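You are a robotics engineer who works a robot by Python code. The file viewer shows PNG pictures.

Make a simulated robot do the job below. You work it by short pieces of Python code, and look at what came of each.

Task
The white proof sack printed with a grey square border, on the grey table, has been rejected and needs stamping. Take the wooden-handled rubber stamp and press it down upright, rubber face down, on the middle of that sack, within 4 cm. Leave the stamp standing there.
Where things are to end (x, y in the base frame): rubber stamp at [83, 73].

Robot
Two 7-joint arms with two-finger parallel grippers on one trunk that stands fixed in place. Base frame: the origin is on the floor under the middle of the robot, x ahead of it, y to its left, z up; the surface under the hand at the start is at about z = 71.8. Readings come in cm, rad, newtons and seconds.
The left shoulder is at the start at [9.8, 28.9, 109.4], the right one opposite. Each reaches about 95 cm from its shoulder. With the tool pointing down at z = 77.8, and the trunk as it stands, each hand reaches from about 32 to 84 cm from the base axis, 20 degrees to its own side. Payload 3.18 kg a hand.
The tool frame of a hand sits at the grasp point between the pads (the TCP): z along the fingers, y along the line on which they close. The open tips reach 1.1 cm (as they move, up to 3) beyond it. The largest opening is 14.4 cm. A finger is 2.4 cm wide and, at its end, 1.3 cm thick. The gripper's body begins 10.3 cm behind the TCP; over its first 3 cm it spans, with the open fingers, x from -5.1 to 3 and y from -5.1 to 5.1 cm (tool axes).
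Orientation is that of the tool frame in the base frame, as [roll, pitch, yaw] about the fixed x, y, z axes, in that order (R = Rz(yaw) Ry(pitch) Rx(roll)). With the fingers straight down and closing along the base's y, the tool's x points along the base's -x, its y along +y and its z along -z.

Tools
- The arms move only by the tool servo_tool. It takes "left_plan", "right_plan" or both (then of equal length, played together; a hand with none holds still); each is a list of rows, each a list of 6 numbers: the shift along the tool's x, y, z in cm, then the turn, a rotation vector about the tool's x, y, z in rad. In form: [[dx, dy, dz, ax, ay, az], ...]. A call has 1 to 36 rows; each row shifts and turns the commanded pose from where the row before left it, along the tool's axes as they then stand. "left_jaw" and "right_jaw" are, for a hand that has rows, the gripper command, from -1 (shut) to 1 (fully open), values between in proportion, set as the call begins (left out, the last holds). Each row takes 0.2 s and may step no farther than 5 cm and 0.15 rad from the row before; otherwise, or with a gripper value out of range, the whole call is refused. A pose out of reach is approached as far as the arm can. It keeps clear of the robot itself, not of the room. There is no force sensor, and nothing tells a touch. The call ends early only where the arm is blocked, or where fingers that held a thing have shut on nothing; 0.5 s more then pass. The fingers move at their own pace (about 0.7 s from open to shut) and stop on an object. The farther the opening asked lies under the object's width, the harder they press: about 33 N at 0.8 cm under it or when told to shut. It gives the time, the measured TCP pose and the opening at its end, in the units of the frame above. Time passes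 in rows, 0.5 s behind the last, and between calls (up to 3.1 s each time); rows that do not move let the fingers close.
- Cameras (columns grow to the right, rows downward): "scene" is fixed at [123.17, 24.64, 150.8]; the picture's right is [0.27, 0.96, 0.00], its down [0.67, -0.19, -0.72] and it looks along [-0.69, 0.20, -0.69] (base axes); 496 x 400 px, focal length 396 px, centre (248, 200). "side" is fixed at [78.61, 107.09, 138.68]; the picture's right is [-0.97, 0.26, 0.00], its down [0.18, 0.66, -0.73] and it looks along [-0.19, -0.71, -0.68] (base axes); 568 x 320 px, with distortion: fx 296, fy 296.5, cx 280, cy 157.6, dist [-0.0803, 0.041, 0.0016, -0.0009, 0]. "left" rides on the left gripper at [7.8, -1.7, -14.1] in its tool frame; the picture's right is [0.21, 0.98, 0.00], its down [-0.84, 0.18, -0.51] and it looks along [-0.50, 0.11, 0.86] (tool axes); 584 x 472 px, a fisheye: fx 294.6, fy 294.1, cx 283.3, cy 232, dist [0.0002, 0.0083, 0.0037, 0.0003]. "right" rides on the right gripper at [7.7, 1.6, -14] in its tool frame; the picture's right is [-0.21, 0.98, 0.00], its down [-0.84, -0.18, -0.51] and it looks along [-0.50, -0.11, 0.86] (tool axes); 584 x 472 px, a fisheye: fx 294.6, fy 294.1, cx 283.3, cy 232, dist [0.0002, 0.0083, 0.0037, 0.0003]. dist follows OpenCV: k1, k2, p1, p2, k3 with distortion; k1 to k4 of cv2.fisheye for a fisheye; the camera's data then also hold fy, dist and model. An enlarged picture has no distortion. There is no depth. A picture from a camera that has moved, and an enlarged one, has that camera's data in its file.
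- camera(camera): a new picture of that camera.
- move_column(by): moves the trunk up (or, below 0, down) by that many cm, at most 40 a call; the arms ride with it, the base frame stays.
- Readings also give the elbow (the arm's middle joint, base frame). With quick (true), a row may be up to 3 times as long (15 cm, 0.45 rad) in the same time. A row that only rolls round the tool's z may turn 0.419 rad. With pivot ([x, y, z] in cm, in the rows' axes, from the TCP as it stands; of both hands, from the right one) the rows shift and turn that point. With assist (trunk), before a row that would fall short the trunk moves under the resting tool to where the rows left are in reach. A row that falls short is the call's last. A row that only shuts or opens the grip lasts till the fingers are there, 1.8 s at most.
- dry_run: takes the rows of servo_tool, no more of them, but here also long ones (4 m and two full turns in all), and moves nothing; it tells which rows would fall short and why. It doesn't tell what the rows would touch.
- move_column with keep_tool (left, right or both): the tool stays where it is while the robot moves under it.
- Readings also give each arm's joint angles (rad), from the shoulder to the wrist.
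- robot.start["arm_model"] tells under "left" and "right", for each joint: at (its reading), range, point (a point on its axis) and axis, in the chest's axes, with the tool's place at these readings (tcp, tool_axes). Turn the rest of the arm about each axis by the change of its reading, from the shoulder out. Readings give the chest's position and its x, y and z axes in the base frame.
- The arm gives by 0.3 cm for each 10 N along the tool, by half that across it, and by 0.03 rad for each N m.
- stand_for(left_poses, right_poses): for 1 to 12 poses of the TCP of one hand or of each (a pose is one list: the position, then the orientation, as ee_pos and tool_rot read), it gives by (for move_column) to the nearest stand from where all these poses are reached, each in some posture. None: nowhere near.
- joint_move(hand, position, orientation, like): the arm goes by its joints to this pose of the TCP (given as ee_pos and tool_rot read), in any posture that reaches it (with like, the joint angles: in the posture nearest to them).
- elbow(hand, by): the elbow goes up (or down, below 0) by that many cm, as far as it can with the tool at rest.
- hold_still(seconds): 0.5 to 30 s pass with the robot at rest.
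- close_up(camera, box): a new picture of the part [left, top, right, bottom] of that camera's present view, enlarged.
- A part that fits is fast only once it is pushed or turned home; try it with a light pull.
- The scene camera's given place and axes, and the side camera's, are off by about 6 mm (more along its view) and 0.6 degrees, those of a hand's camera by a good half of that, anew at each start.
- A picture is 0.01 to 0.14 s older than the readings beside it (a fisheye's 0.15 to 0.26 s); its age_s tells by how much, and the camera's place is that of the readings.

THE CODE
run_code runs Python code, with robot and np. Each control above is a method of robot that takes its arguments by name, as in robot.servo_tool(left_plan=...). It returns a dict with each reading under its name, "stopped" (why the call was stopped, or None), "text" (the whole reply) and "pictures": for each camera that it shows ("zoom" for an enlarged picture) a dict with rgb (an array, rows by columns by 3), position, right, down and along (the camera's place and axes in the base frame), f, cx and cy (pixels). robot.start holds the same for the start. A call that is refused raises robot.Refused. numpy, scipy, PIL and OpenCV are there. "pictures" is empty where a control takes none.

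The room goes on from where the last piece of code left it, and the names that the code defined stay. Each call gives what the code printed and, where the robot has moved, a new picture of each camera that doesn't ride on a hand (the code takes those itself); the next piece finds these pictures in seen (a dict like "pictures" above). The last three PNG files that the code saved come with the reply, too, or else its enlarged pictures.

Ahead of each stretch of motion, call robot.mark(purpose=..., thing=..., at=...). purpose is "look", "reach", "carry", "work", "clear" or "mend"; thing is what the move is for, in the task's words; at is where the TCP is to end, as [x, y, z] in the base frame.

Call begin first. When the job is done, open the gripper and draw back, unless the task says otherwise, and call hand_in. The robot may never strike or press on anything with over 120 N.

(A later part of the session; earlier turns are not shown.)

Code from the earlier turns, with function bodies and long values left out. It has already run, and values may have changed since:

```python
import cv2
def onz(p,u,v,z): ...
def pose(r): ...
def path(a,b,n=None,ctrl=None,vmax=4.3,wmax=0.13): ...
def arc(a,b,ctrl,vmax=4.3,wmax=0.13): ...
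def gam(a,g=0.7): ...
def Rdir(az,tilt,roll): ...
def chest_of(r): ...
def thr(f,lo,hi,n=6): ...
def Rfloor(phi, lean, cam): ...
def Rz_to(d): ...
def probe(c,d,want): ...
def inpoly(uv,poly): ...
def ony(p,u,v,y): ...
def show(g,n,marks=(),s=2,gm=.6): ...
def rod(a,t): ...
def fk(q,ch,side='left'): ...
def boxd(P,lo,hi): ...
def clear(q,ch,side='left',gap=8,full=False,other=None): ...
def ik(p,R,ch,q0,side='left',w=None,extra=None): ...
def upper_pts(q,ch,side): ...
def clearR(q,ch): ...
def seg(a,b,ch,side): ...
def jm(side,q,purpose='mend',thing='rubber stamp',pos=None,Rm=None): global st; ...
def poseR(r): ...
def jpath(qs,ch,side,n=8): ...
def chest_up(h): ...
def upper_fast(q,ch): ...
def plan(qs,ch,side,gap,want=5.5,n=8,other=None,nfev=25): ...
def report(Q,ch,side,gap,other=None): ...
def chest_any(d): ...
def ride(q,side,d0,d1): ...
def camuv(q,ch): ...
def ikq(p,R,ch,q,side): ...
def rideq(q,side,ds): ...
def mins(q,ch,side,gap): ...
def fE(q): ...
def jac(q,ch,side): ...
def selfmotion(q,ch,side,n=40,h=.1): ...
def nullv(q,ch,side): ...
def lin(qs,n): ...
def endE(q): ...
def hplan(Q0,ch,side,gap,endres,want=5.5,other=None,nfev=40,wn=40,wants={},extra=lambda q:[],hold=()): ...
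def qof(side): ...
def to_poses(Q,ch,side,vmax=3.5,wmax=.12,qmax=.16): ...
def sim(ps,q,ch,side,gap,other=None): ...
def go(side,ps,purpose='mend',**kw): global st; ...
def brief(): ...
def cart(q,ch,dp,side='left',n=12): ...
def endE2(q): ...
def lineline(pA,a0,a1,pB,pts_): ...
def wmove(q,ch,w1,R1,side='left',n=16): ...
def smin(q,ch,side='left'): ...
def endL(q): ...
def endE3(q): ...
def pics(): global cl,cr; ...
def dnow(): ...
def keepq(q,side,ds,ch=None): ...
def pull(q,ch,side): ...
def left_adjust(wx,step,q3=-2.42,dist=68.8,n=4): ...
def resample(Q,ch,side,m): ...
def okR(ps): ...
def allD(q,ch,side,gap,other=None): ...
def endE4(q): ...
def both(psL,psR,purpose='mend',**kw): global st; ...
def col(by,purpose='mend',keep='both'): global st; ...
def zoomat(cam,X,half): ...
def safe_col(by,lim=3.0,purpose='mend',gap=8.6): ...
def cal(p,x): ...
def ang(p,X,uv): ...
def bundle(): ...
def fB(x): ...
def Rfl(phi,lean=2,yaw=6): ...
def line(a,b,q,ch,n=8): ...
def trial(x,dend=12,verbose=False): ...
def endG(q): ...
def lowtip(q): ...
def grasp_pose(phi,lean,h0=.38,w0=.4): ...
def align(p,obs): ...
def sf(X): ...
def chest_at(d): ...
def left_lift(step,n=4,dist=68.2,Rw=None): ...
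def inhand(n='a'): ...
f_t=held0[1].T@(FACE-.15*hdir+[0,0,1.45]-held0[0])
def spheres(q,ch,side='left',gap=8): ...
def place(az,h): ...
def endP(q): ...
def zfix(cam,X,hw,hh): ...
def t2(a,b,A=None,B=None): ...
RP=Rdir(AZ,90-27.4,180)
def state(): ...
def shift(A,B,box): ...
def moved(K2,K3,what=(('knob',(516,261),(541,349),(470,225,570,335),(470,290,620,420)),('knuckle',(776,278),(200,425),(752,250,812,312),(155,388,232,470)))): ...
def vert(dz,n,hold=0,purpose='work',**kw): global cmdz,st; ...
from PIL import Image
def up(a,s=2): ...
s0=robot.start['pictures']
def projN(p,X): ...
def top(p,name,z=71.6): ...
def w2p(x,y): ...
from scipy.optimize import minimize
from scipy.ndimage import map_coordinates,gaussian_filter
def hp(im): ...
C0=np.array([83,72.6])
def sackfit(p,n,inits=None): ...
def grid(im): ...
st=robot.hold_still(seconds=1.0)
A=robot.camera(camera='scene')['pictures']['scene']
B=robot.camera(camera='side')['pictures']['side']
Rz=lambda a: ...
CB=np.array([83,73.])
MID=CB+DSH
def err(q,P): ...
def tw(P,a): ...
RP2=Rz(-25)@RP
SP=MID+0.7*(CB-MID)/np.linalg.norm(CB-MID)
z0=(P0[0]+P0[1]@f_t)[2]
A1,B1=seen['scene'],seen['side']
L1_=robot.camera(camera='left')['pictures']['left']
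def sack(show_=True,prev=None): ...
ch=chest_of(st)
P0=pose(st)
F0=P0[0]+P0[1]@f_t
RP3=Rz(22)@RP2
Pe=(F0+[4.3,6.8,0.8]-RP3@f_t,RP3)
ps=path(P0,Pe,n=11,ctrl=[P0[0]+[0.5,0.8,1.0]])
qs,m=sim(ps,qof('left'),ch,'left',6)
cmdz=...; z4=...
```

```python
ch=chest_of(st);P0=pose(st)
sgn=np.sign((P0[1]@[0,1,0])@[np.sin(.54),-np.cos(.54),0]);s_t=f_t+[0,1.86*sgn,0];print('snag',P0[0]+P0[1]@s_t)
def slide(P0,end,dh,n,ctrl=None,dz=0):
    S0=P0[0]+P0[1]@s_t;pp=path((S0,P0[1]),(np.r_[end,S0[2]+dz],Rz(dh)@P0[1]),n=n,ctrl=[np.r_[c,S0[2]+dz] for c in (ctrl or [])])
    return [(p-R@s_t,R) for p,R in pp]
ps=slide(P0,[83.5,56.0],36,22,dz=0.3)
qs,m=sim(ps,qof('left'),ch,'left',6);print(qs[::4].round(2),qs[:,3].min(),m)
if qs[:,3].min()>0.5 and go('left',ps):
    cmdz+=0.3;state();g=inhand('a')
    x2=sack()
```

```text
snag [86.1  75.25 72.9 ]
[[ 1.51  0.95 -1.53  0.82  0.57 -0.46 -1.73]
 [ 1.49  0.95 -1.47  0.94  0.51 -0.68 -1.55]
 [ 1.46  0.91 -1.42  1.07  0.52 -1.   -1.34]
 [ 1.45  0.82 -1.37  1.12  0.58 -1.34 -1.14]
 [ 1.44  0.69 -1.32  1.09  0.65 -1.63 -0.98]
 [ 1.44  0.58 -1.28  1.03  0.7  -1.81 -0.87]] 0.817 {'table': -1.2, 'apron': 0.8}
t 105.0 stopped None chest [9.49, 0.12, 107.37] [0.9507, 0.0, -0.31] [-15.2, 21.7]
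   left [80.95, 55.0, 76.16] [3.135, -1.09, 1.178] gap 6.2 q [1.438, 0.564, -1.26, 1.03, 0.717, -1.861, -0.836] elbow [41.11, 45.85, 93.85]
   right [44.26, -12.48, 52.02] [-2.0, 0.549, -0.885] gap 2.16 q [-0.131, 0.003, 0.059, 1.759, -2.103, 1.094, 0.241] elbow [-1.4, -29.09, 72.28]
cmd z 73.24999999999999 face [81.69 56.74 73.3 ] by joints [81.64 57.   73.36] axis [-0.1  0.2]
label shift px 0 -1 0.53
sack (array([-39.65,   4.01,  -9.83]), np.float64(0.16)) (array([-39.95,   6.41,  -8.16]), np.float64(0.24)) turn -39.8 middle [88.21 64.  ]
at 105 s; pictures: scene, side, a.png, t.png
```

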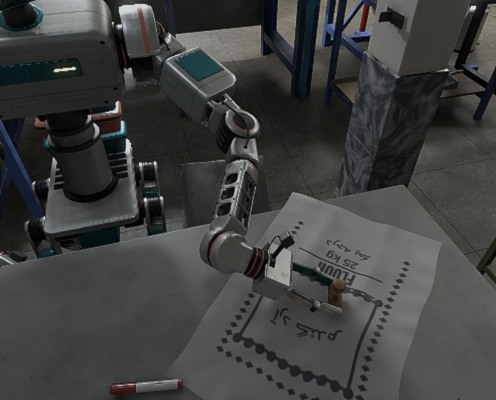

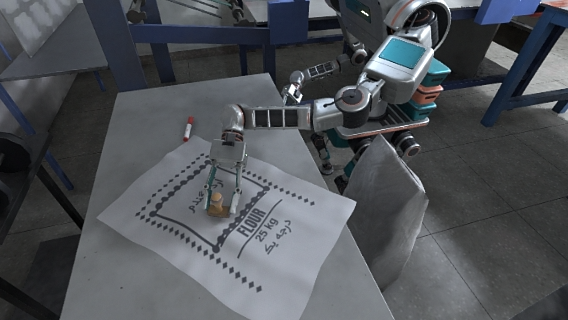

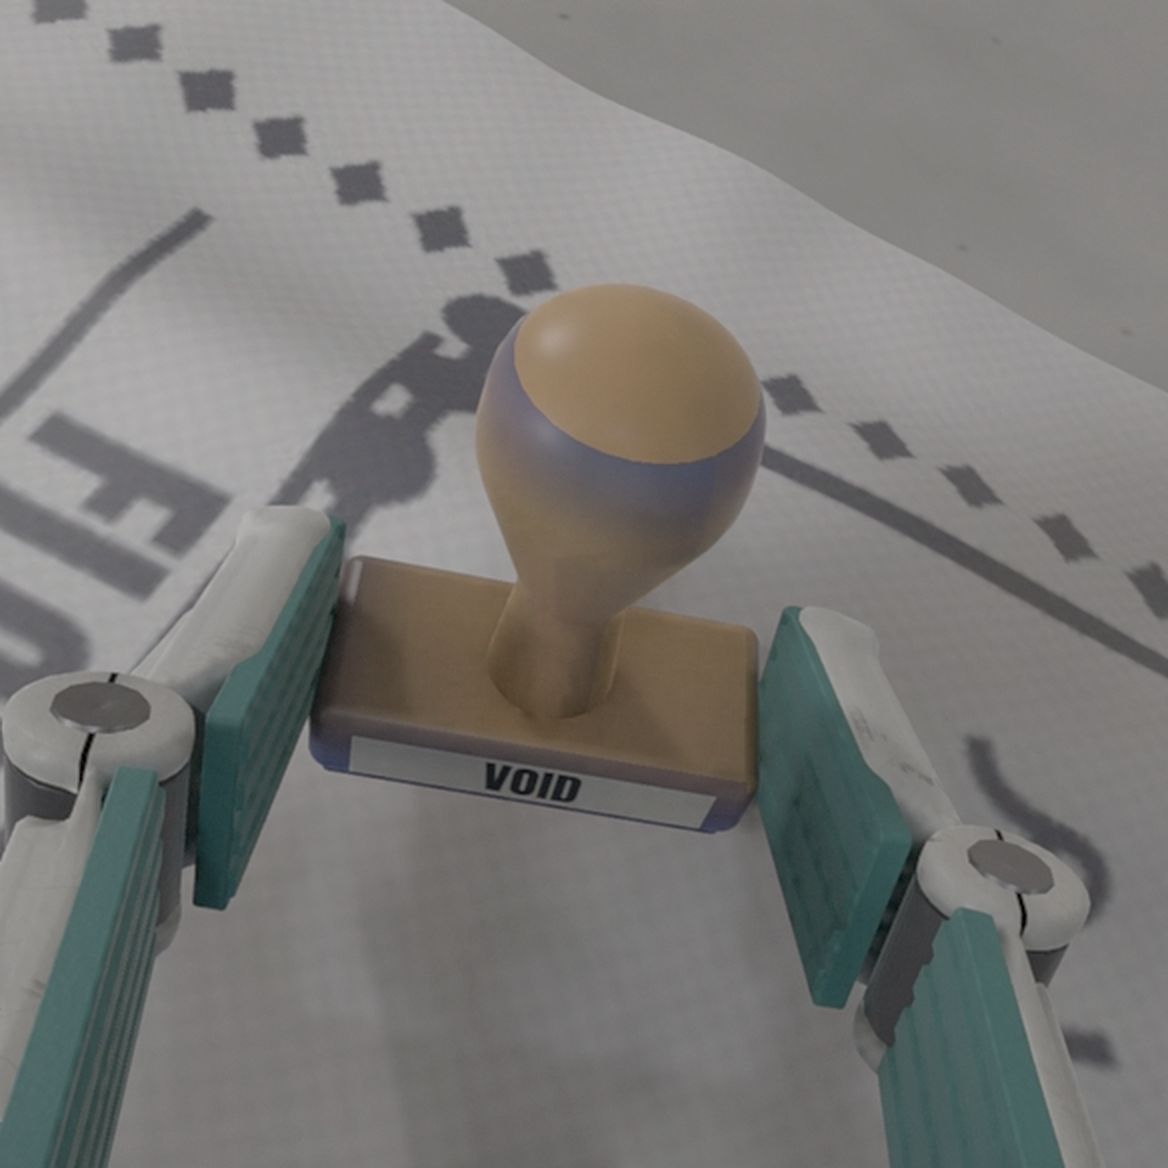

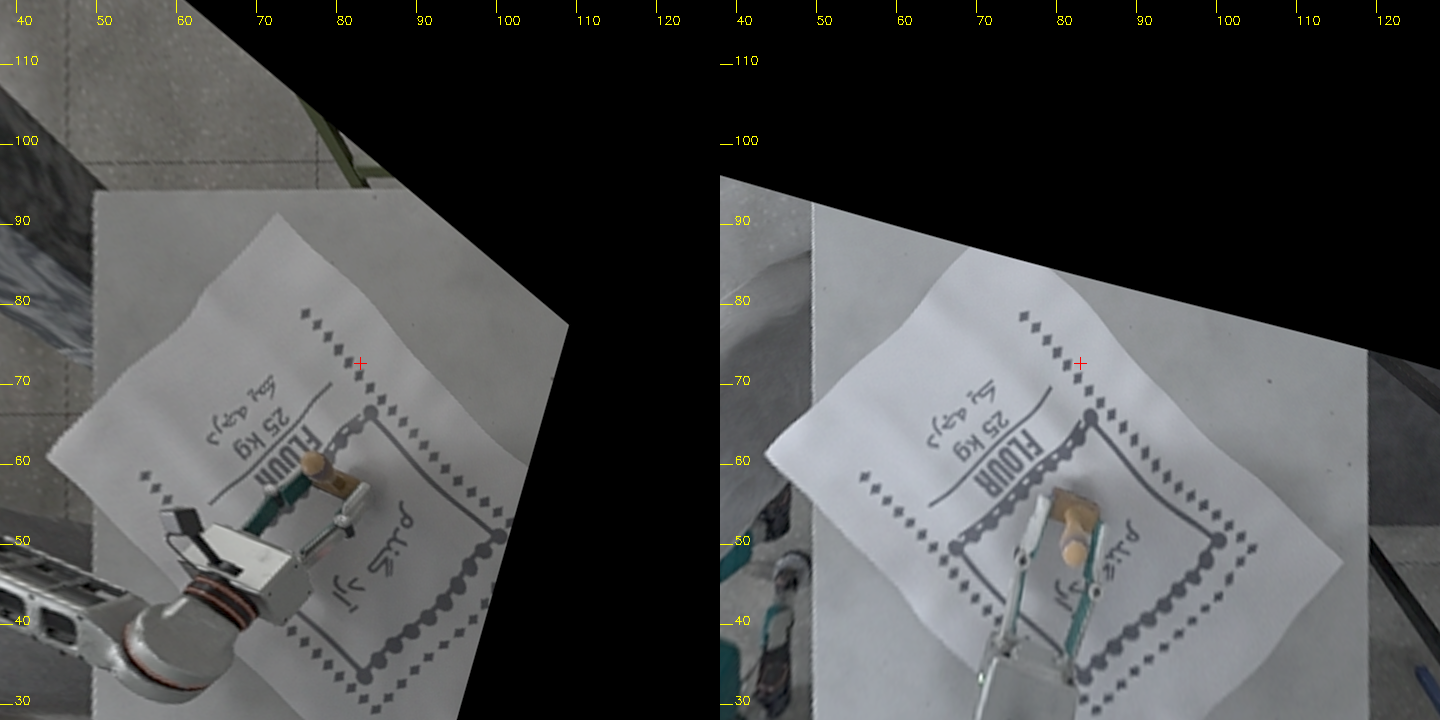

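```python
X0,X1,Y0,Y1,PX=33,133,-3,113,7
gx,gy=np.meshgrid(np.arange(X0,X1,1/PX),np.arange(Y1,Y0,-1/PX));_mp={}
ref={n:hp(top(s0[n],n)) for n in('scene','side')}
mk=(gx>60)&(gx<106)&(gy>55)&(gy<90);mk0=mk.copy();mk[::2]=False;mk[:,::2]=False
def sackfit(p,n):
    cur=hp(top(p,n));a=ref[n][mk];P=np.c_[gx[mk],gy[mk]]-C0
    def c(x):
        t=np.radians(x[0]);Q=P@np.array([[np.cos(t),np.sin(t)],[-np.sin(t),np.cos(t)]])+C0+x[1:]
        u,v=w2p(Q[:,0],Q[:,1]);b=map_coordinates(cur,[v,u],order=1);return -(a@b)/np.sqrt((a@a)*(b@b)+1e-9)
    best=[];rm=(ref[n]*mk0).astype(np.float32);cu,cv_=[int(round(v)) for v in w2p(*C0)];h=28*PX
    for th in np.arange(-60,30,1.5):
        M=cv2.getRotationMatrix2D((cu,cv_),th,1);r=cv2.warpAffine(rm,M,rm.shape[::-1])[cv_-h:cv_+h,cu-h:cu+h]
        cc=cv2.matchTemplate(cur.astype(np.float32),r,cv2.TM_CCORR);_,mx,_,loc=cv2.minMaxLoc(cc);best.append((mx,th,(loc[0]+h-cu)/PX,-(loc[1]+h-cv_)/PX))
    b=max(best);r=minimize(c,b[1:],method='Nelder-Mead',options=dict(initial_simplex=np.array(b[1:])+np.r_[np.zeros((1,3)),np.diag([1,.3,.3])]));return r.x.round(2),round(float(-r.fun),2)
def grid(im):
    im=gam(im,.7).copy()
    for x in range(40,X1,10):
        u=int(w2p(x,0)[0]);cv2.line(im,(u,0),(u,12),(255,255,0),1);cv2.putText(im,str(x),(u,24),0,.4,(255,255,0))
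    for y in range(0,Y1,10):
        v=int(w2p(0,y)[1]);cv2.line(im,(0,v),(12,v),(255,255,0),1);cv2.putText(im,str(y),(14,v),0,.4,(255,255,0))
    cv2.drawMarker(im,tuple(int(v) for v in w2p(*C0)),(255,0,0),0,12);return im
x2=sack()
for nm,g,px in (('start',s0['scene'],[(110,393),(183,375)]),('now',seen['scene'],[(110,389),(183,384)])):
    a,b=[onz(g,*p,72.6) for p in px];print('marker',nm,a.round(1),b.round(1),((a+b)/2).round(1),np.degrees(np.arctan2(*(b-a)[1::-1])).round(1))
z5=robot.close_up(camera='side',box=[160,108,230,158])['pictures']['zoom'];show(z5,'a')
z6=robot.close_up(camera='scene',box=[290,262,375,332])['pictures']['zoom'];show(z6,'b')
```

```text
sack (array([-47.19,  -3.35, -18.23]), 0.58) (array([-47.18,  -2.83, -18.36]), 0.64) turn -47.2 middle [79.91 54.7 ]
marker start [88.3  7.4 72.6] [88.7 21.2 72.6] [88.5 14.3 72.6] 88.2
marker now [87.5  7.4 72.6] [90.4 21.  72.6] [89.  14.2 72.6] 78.0
at 105 s; pictures: t.png, a.png, b.png
```

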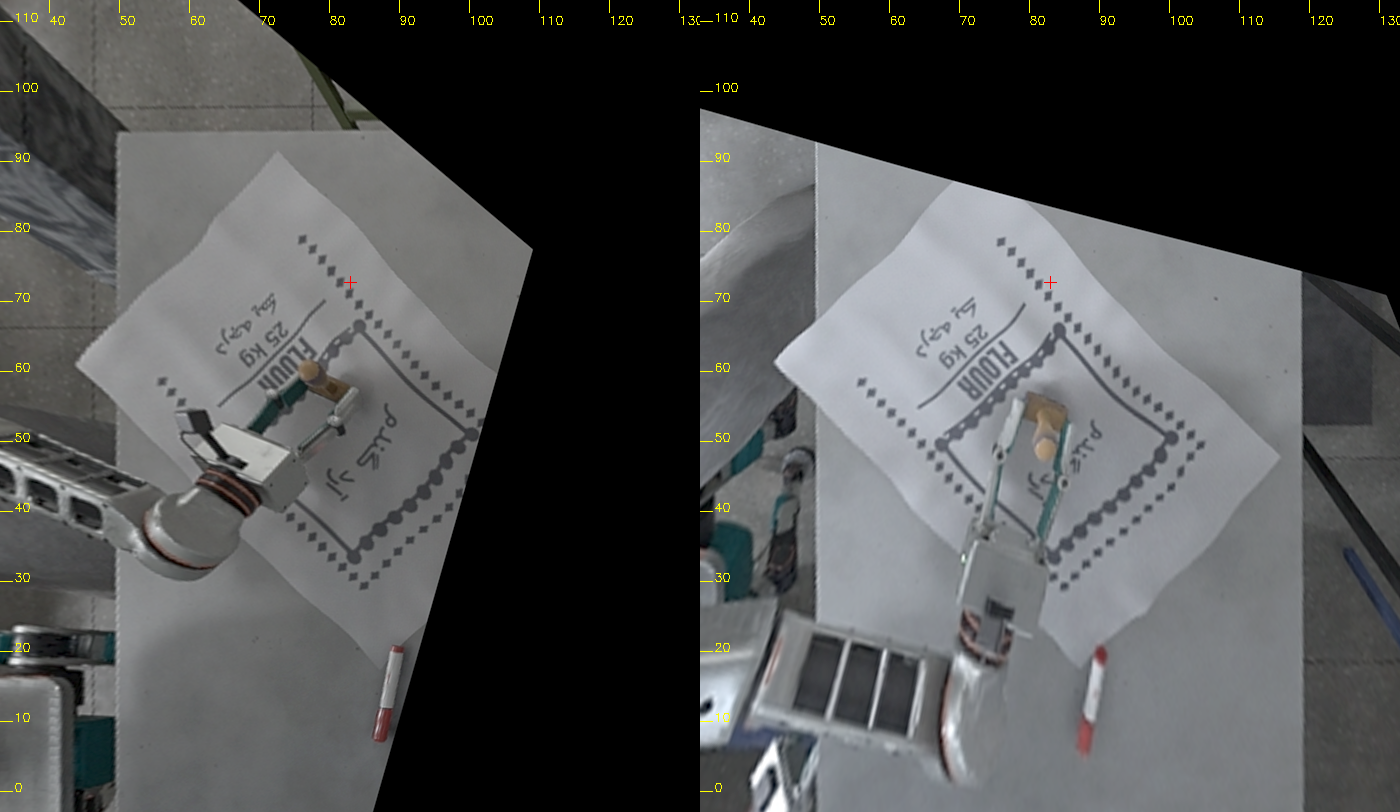

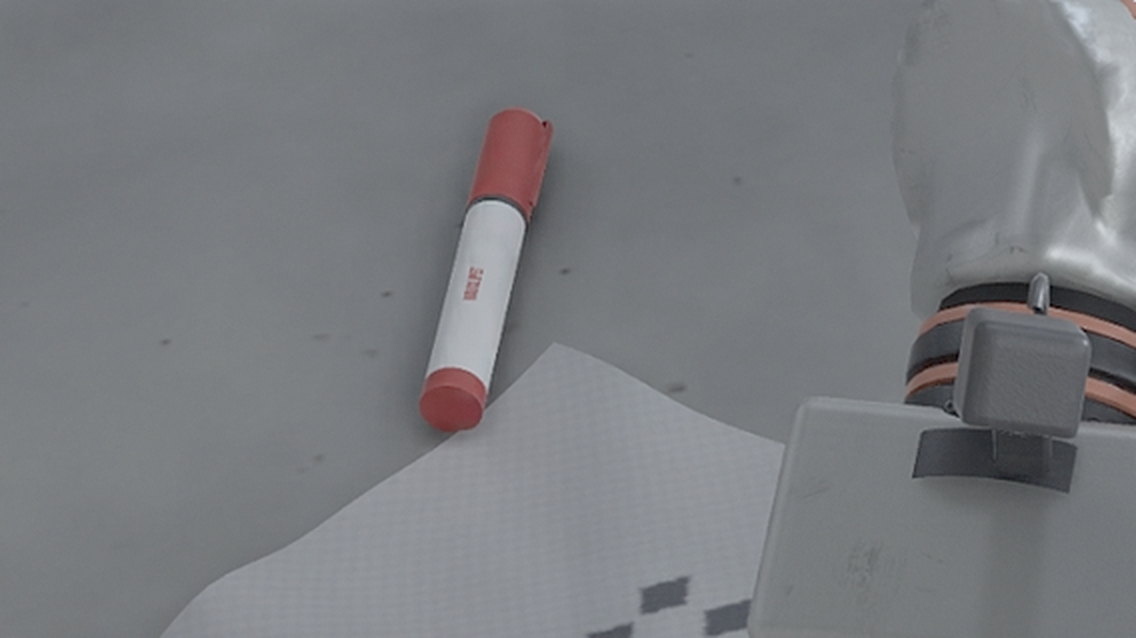

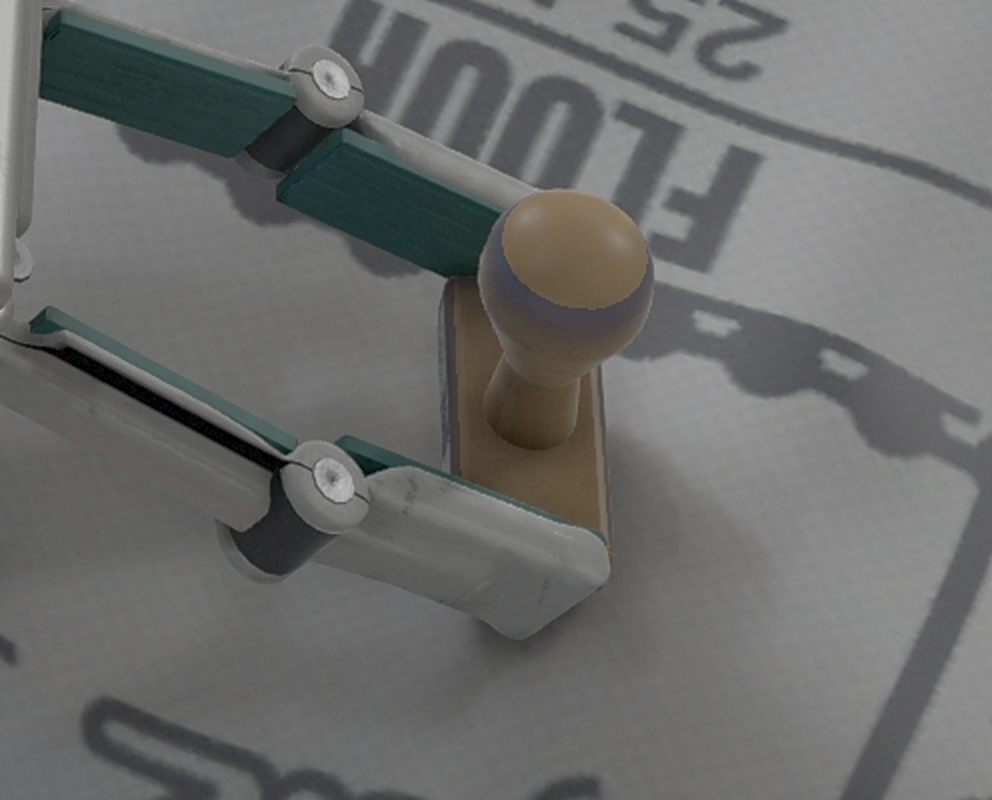

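```python
ch=chest_of(st);P0=pose(st);F0=P0[0]+P0[1]@f_t
s_t=f_t+P0[1].T@(3.0*np.array([np.cos(np.radians(-13)),np.sin(np.radians(-13)),0]));print(s_t)
p1=slide(P0,(P0[0]+P0[1]@s_t)[:2],-46,9)
p2=slide(p1[-1],[86.6,75.6],31,24,ctrl=[[82.5,67]],dz=-0.5)
ps=p1+p2[1:]
qs,m=sim(ps,qof('left'),ch,'left',6);print(qs[::4].round(2),qs[:,3].min(),m)
if qs[:,3].min()>0.5 and go('left',ps):
    cmdz-=0.5;state();g=inhand('a')
    z6=robot.close_up(camera='scene',box=[365,250,450,320])['pictures']['zoom'];show(z6,'b')
    x3=sack()
```

```text
[-1.43  2.96  3.46]
[[ 1.44  0.56 -1.26  1.03  0.72 -1.86 -0.84]
 [ 1.42  0.82 -1.35  1.35  0.61 -1.53 -1.05]
 [ 1.44  1.05 -1.45  1.45  0.44 -0.92 -1.38]
 [ 1.44  1.07 -1.46  1.43  0.43 -0.86 -1.41]
 [ 1.43  1.07 -1.45  1.39  0.45 -0.91 -1.37]
 [ 1.43  1.05 -1.43  1.3   0.48 -0.95 -1.34]
 [ 1.45  0.99 -1.42  1.15  0.51 -0.98 -1.33]
 [ 1.47  0.9  -1.42  0.96  0.54 -0.98 -1.34]
 [ 1.5   0.81 -1.41  0.78  0.56 -0.95 -1.38]] 0.7470573109281148 {'table': -1.3, 'apron': 0.7}
t 112.1 stopped None chest [9.48, 0.12, 107.39] [0.9509, 0.0, -0.3094] [-15.2, 21.7]
   left [82.74, 75.69, 75.57] [-3.138, -1.094, 0.912] gap 6.2 q [1.501, 0.799, -1.417, 0.742, 0.559, -0.942, -1.388] elbow [37.23, 52.86, 96.79]
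   right [44.27, -12.48, 52.02] [-2.0, 0.549, -0.885] gap 2.16 q [-0.131, 0.003, 0.059, 1.759, -2.103, 1.094, 0.241] elbow [-1.4, -29.09, 72.28]
cmd z 72.74999999999999 face [83.9  77.2  72.72] by joints [83.85 77.26 72.9 ] axis [ 0.03 -0.12]
label shift px 0 0 0.67
sack (array([-24.4 ,  -0.11,  -0.54]), 0.62) (array([-24.47,   0.12,  -0.66]), 0.69) turn -24.4 middle [83.  72.4]
at 112 s; pictures: scene, side, a.png, b.png, t.png
```

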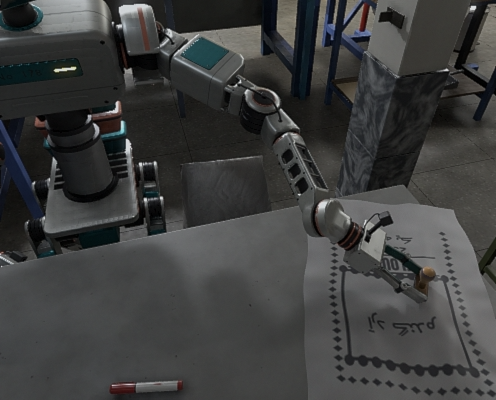

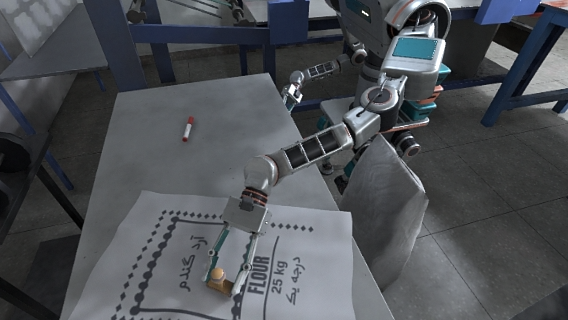

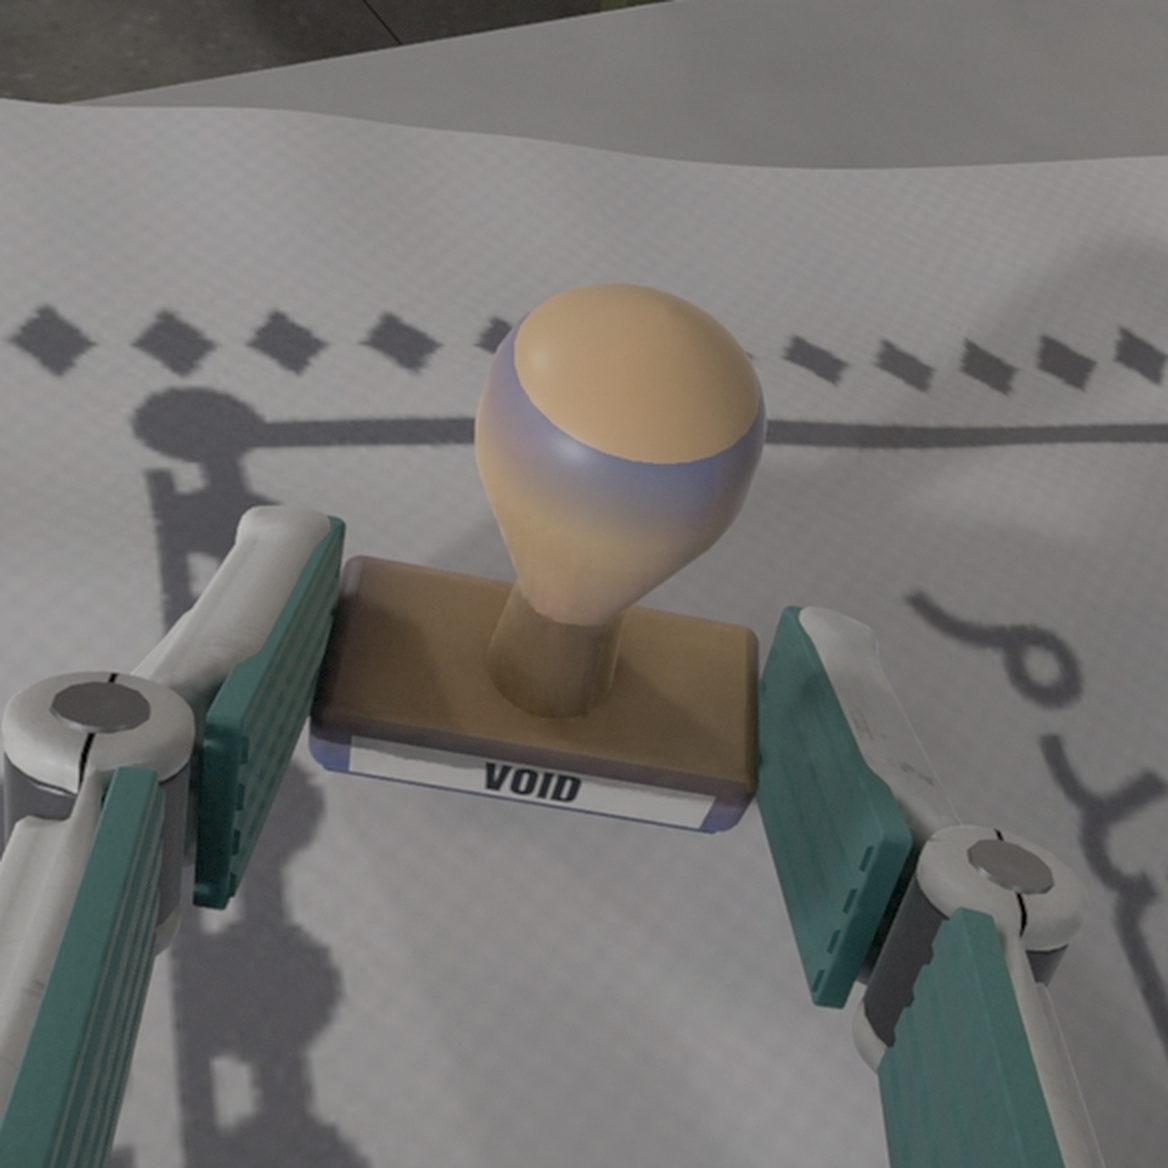

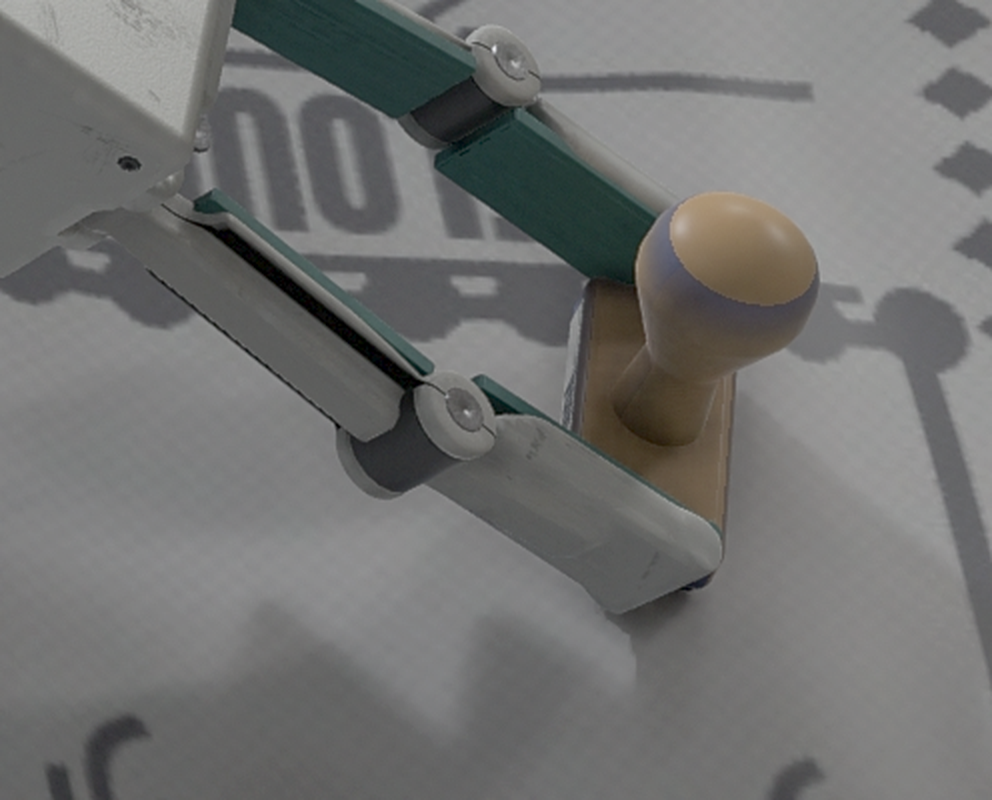

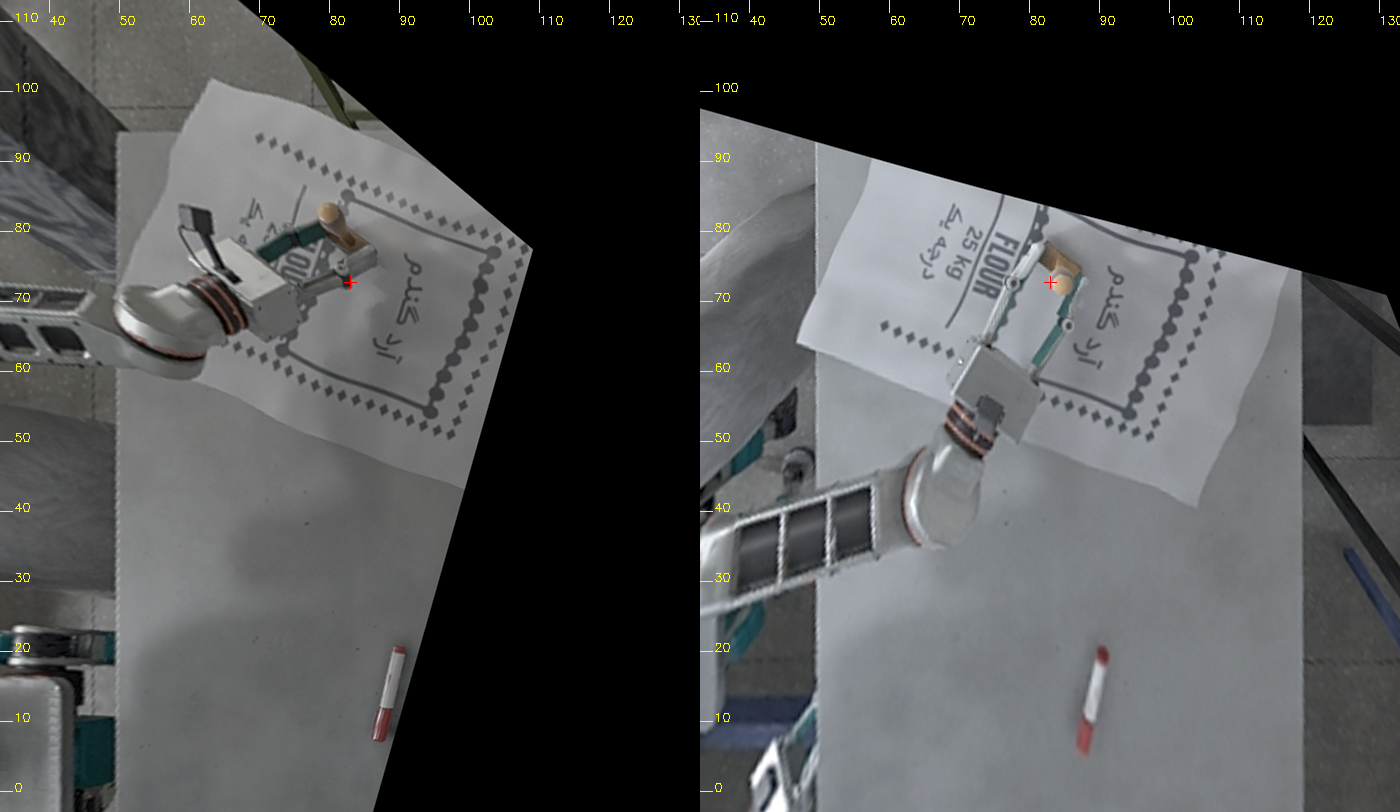

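```python
ch=chest_of(st);P0=pose(st)
ps=slide(P0,[83.6,58.3],20,19,dz=0.4)
qs,m=sim(ps,qof('left'),ch,'left',6);print(qs[::4].round(2),qs[:,3].min(),m)
if qs[:,3].min()>0.5 and go('left',ps):
    cmdz+=0.4;state()
    x4=sack()
```

```text
[[ 1.5   0.8  -1.42  0.74  0.56 -0.94 -1.39]
 [ 1.49  0.79 -1.4   0.83  0.57 -1.11 -1.27]
 [ 1.47  0.74 -1.36  0.92  0.61 -1.37 -1.12]
 [ 1.46  0.66 -1.31  0.97  0.67 -1.63 -0.97]
 [ 1.45  0.58 -1.27  0.96  0.72 -1.82 -0.85]] 0.742 {'table': -1.4, 'apron': 0.6}
t 116.4 stopped None chest [9.47, 0.13, 107.39] [0.951, 0.0, -0.3092] [-15.2, 21.7]
   left [79.92, 56.81, 75.96] [3.14, -1.09, 1.265] gap 6.2 q [1.44, 0.543, -1.239, 0.962, 0.738, -1.906, -0.796] elbow [41.2, 44.98, 93.59]
   right [44.27, -12.49, 52.02] [-2.0, 0.549, -0.885] gap 2.16 q [-0.131, 0.003, 0.059, 1.759, -2.103, 1.094, 0.241] elbow [-1.63, -29.18, 72.52]
cmd z 73.14999999999999 face [80.49 58.61 73.1 ] by joints [80.5  58.64 73.25] axis [0.   0.15]
sack (array([-37.33,  -4.22, -17.09]), 0.55) (array([-37.34,  -3.76, -17.15]), 0.69) turn -37.3 middle [79.01 55.88]
at 116 s; pictures: scene, side, t.png
```

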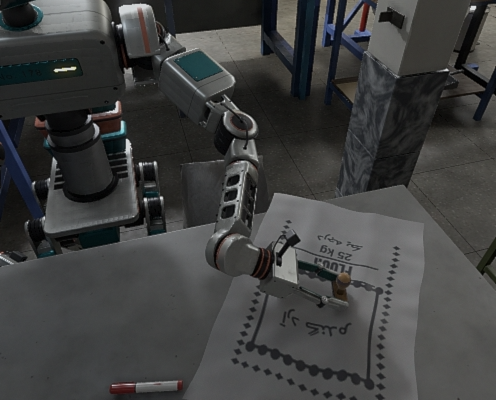

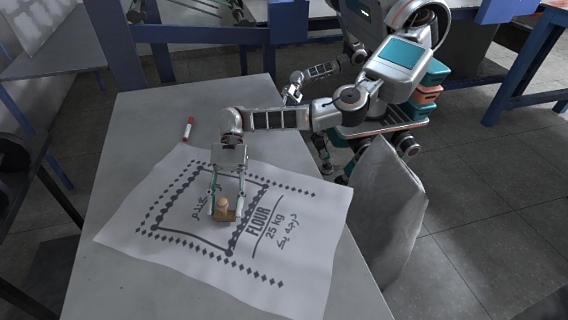

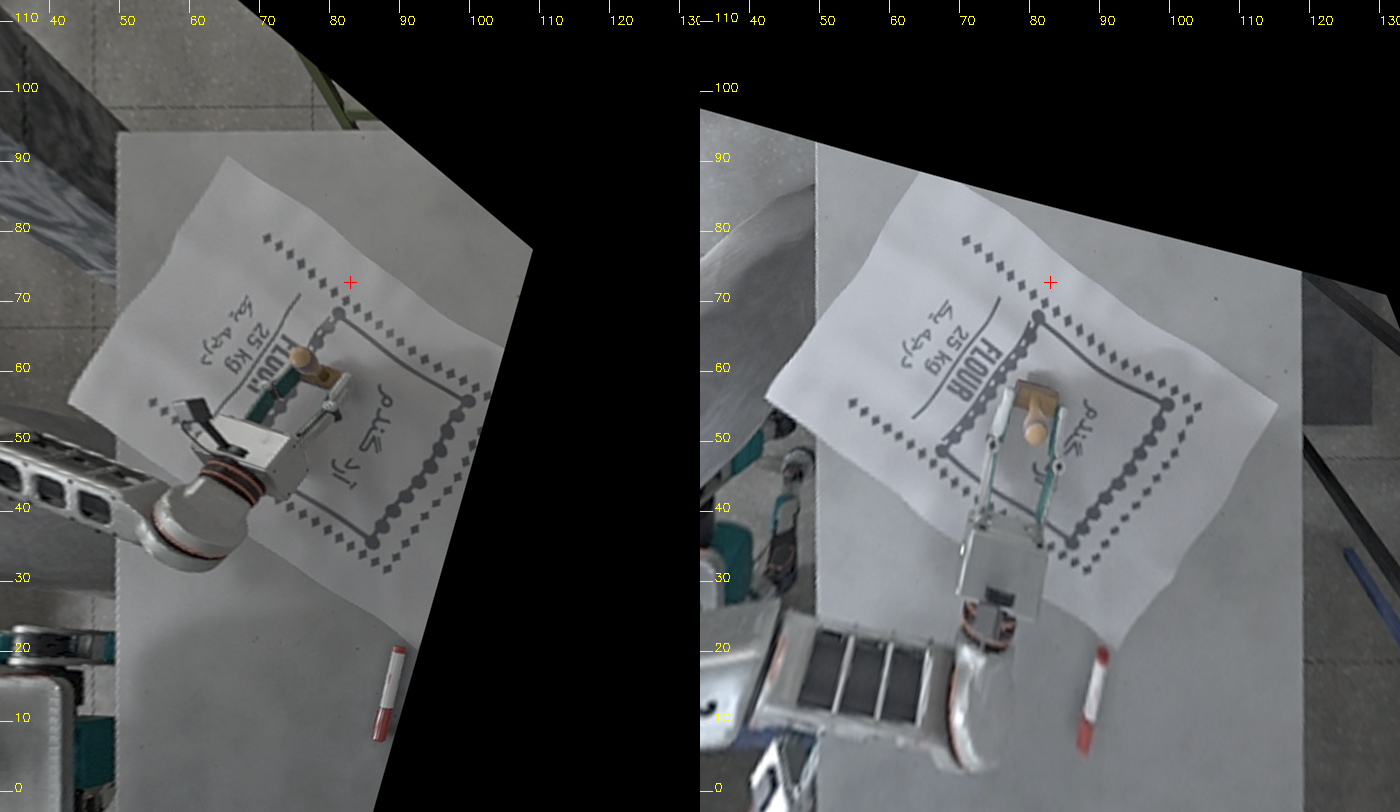

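```python
ch=chest_of(st);P0=pose(st)
p1=slide(P0,(P0[0]+P0[1]@s_t)[:2]+[0,1.0],-48,9)
p2=slide(p1[-1],[85.9,76.8],30,25,ctrl=[[80.5,69]],dz=-0.5)
ps=p1+p2[1:]
qs,m=sim(ps,qof('left'),ch,'left',6);print(qs[::4].round(2),qs[:,3].min(),m)
if qs[:,3].min()>0.5 and go('left',ps):
    cmdz-=0.5;state();g=inhand('a')
    z6=robot.close_up(camera='scene',box=[365,250,450,320])['pictures']['zoom'];show(z6,'b')
    x5=sack()
```

```text
[[ 1.44  0.54 -1.24  0.96  0.74 -1.91 -0.8 ]
 [ 1.4   0.83 -1.33  1.32  0.64 -1.58 -1.01]
 [ 1.42  1.08 -1.44  1.44  0.44 -0.94 -1.35]
 [ 1.42  1.1  -1.44  1.43  0.43 -0.88 -1.38]
 [ 1.41  1.1  -1.44  1.4   0.45 -0.93 -1.34]
 [ 1.41  1.08 -1.42  1.32  0.48 -0.98 -1.31]
 [ 1.43  1.02 -1.41  1.19  0.51 -1.01 -1.3 ]
 [ 1.45  0.93 -1.4   1.    0.54 -1.01 -1.32]
 [ 1.48  0.83 -1.4   0.79  0.56 -0.98 -1.36]] 0.713816420072489 {'table': -1.5, 'apron': 0.5}
t 123.6 stopped None chest [9.42, 0.12, 107.34] [0.9522, 0.0, -0.3055] [-15.2, 21.7]
   left [82.0, 76.46, 75.69] [-3.132, -1.09, 0.94] gap 6.2 q [1.492, 0.787, -1.401, 0.71, 0.56, -0.958, -1.382] elbow [37.38, 52.71, 96.66]
   right [44.26, -12.48, 52.02] [-2.0, 0.549, -0.885] gap 2.16 q [-0.133, 0.003, 0.059, 1.754, -2.101, 1.094, 0.237] elbow [-1.42, -28.93, 72.5]
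cmd z 72.64999999999999 face [83.09 78.   72.83] by joints [83.21 78.13 72.68] axis [ 0.29 -0.03]
label shift px 0 -1 0.62
sack (array([-18.19,  -0.29,  -0.12]), 0.64) (array([-18.3 ,  -0.13,  -0.19]), 0.72) turn -18.2 middle [82.79 72.84]
at 124 s; pictures: scene, side, a.png, b.png, t.png
```

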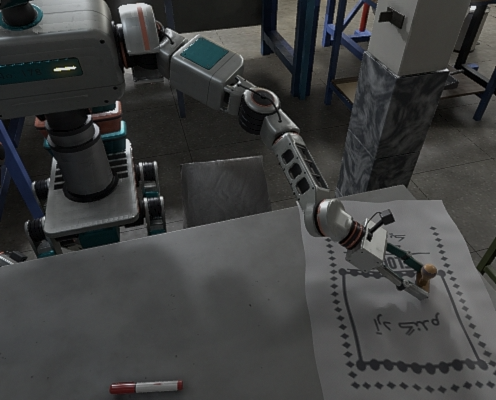

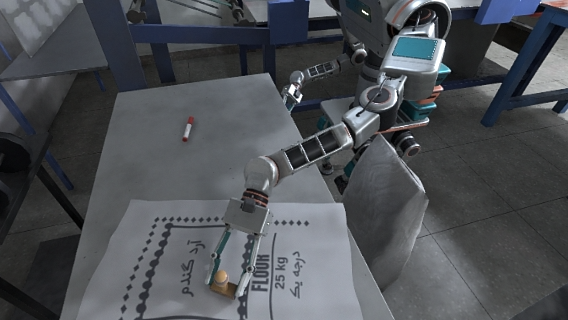

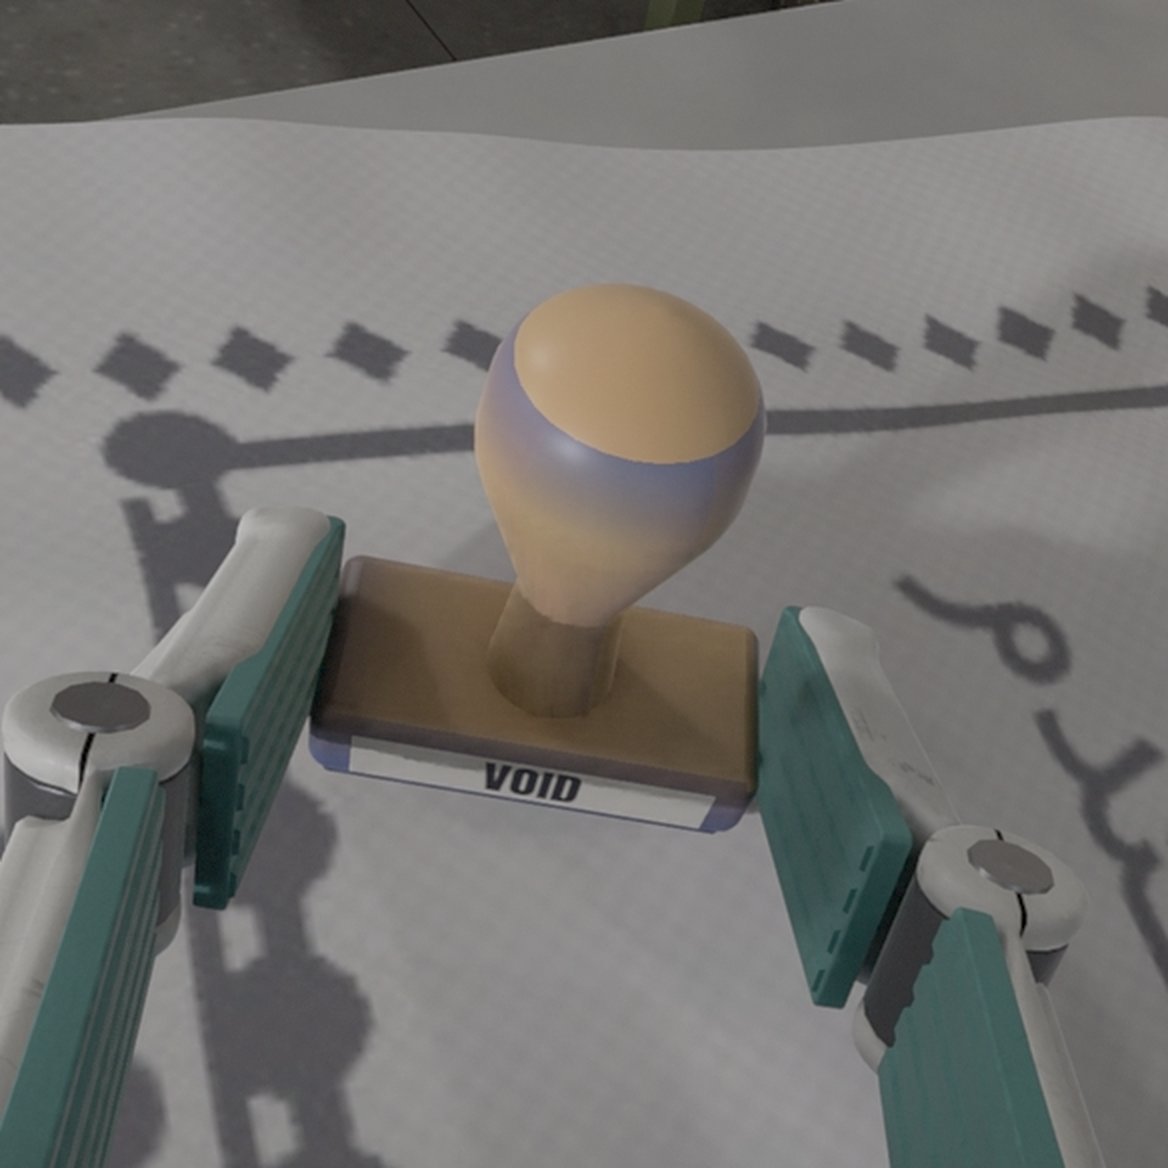

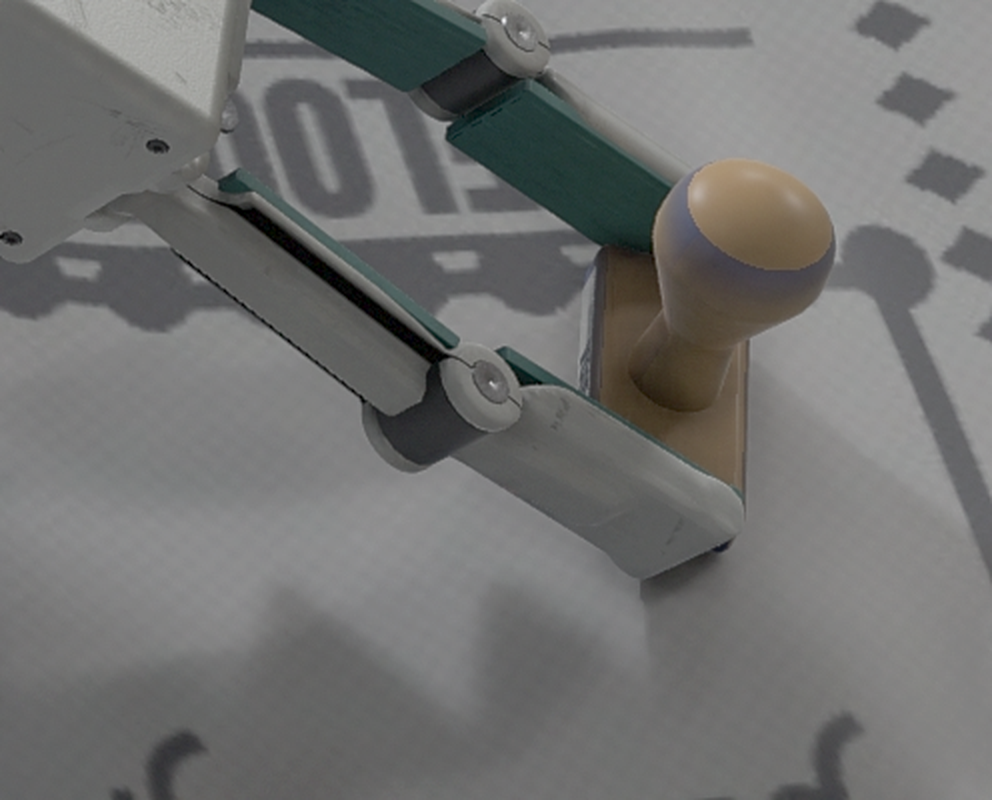

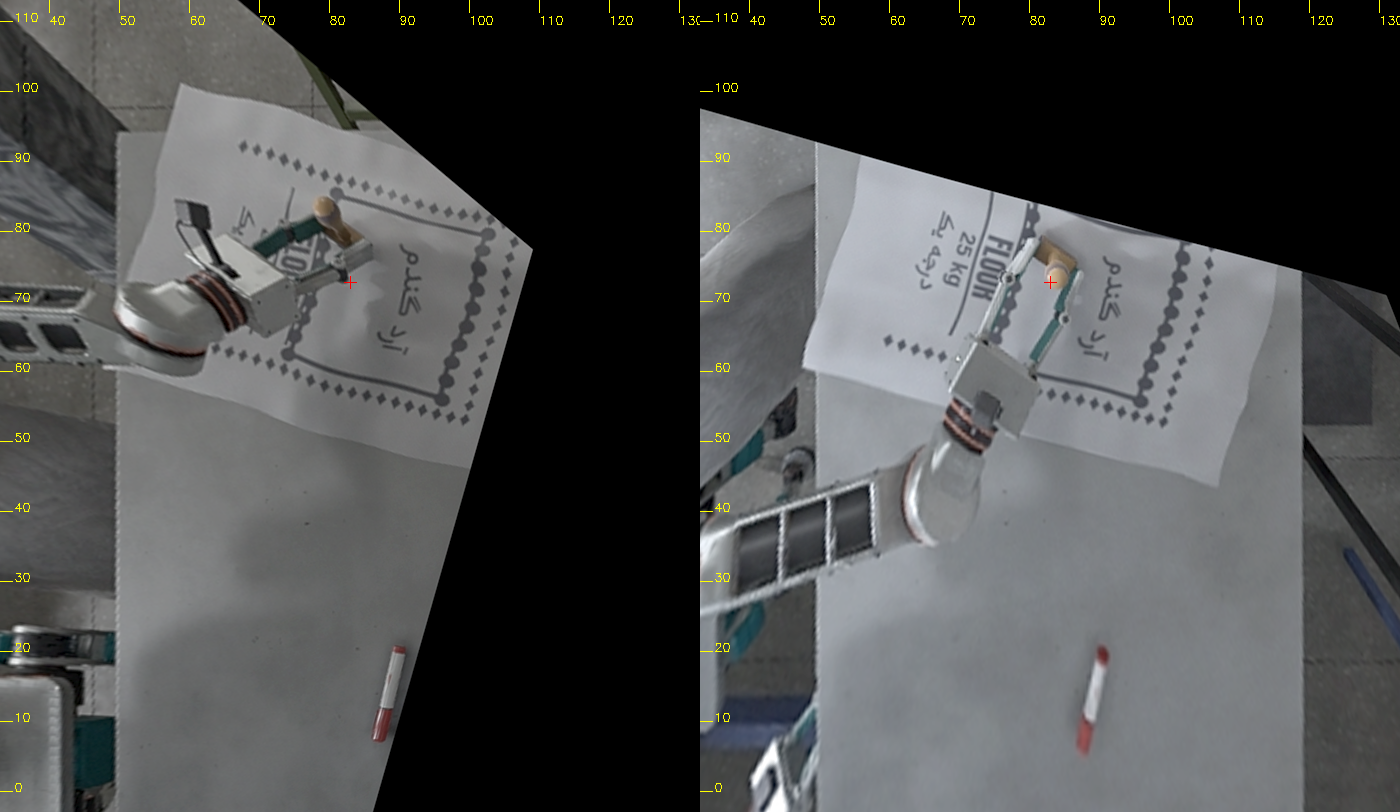

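```python
vert(-0.78,3,0,'mend')
robot.mark(purpose='mend',thing='rubber stamp',at=pose(st)[0].round(1).tolist())
R=pose(st)[1]
st=robot.servo_tool(left_plan=[[0]*6]*2+[(R.T@[0,0,0.25]).tolist()+[0,0,0]]*2,left_jaw=0.2);cmdz+=0.5;brief()
g=inhand('a')
z6=robot.close_up(camera='scene',box=[365,250,450,320])['pictures']['zoom'];show(z6,'b')
z7=robot.close_up(camera='side',box=[190,250,260,310])['pictures']['zoom'];show(z7,'c')
x6=sack(False)
```

```text
t 124.8 stopped None chest [9.43, 0.11, 107.34] [0.9522, 0.0, -0.3055] [-15.2, 21.7]
   left [82.11, 76.39, 74.89] [-3.134, -1.09, 0.94] gap 6.2 q [1.484, 0.771, -1.405, 0.681, 0.548, -0.937, -1.379] elbow [37.54, 51.9, 96.32]
   right [44.27, -12.49, 52.02] [-2.0, 0.549, -0.885] gap 2.16 q [-0.133, 0.003, 0.059, 1.754, -2.101, 1.094, 0.237] elbow [-1.67, -29.21, 72.55]
cmd z 71.86999999999999 face [83.21 77.93 72.03] by joints [83.28 78.09 71.91] axis [0.25 0.  ]
t 126.5 stopped None chest [9.42, 0.11, 107.35] [0.9522, 0.0, -0.3054] [-15.2, 21.7]
   left [82.05, 76.49, 75.3] [-3.132, -1.09, 0.94] gap 8.6 q [1.489, 0.78, -1.4, 0.696, 0.555, -0.949, -1.384] elbow [37.21, 52.22, 96.84]
   right [44.26, -12.49, 52.02] [-2.0, 0.549, -0.885] gap 2.16 q [-0.133, 0.003, 0.059, 1.752, -2.101, 1.094, 0.237] elbow [-1.67, -29.21, 72.55]
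label shift px -4 10 0.74
sack (array([-18.27,  -0.22,  -0.12]), 0.65) (array([-18.27,  -0.1 ,  -0.15]), 0.74) turn -18.3 middle [82.84 72.86]
at 126 s; pictures: scene, side, a.png, b.png, c.png
```

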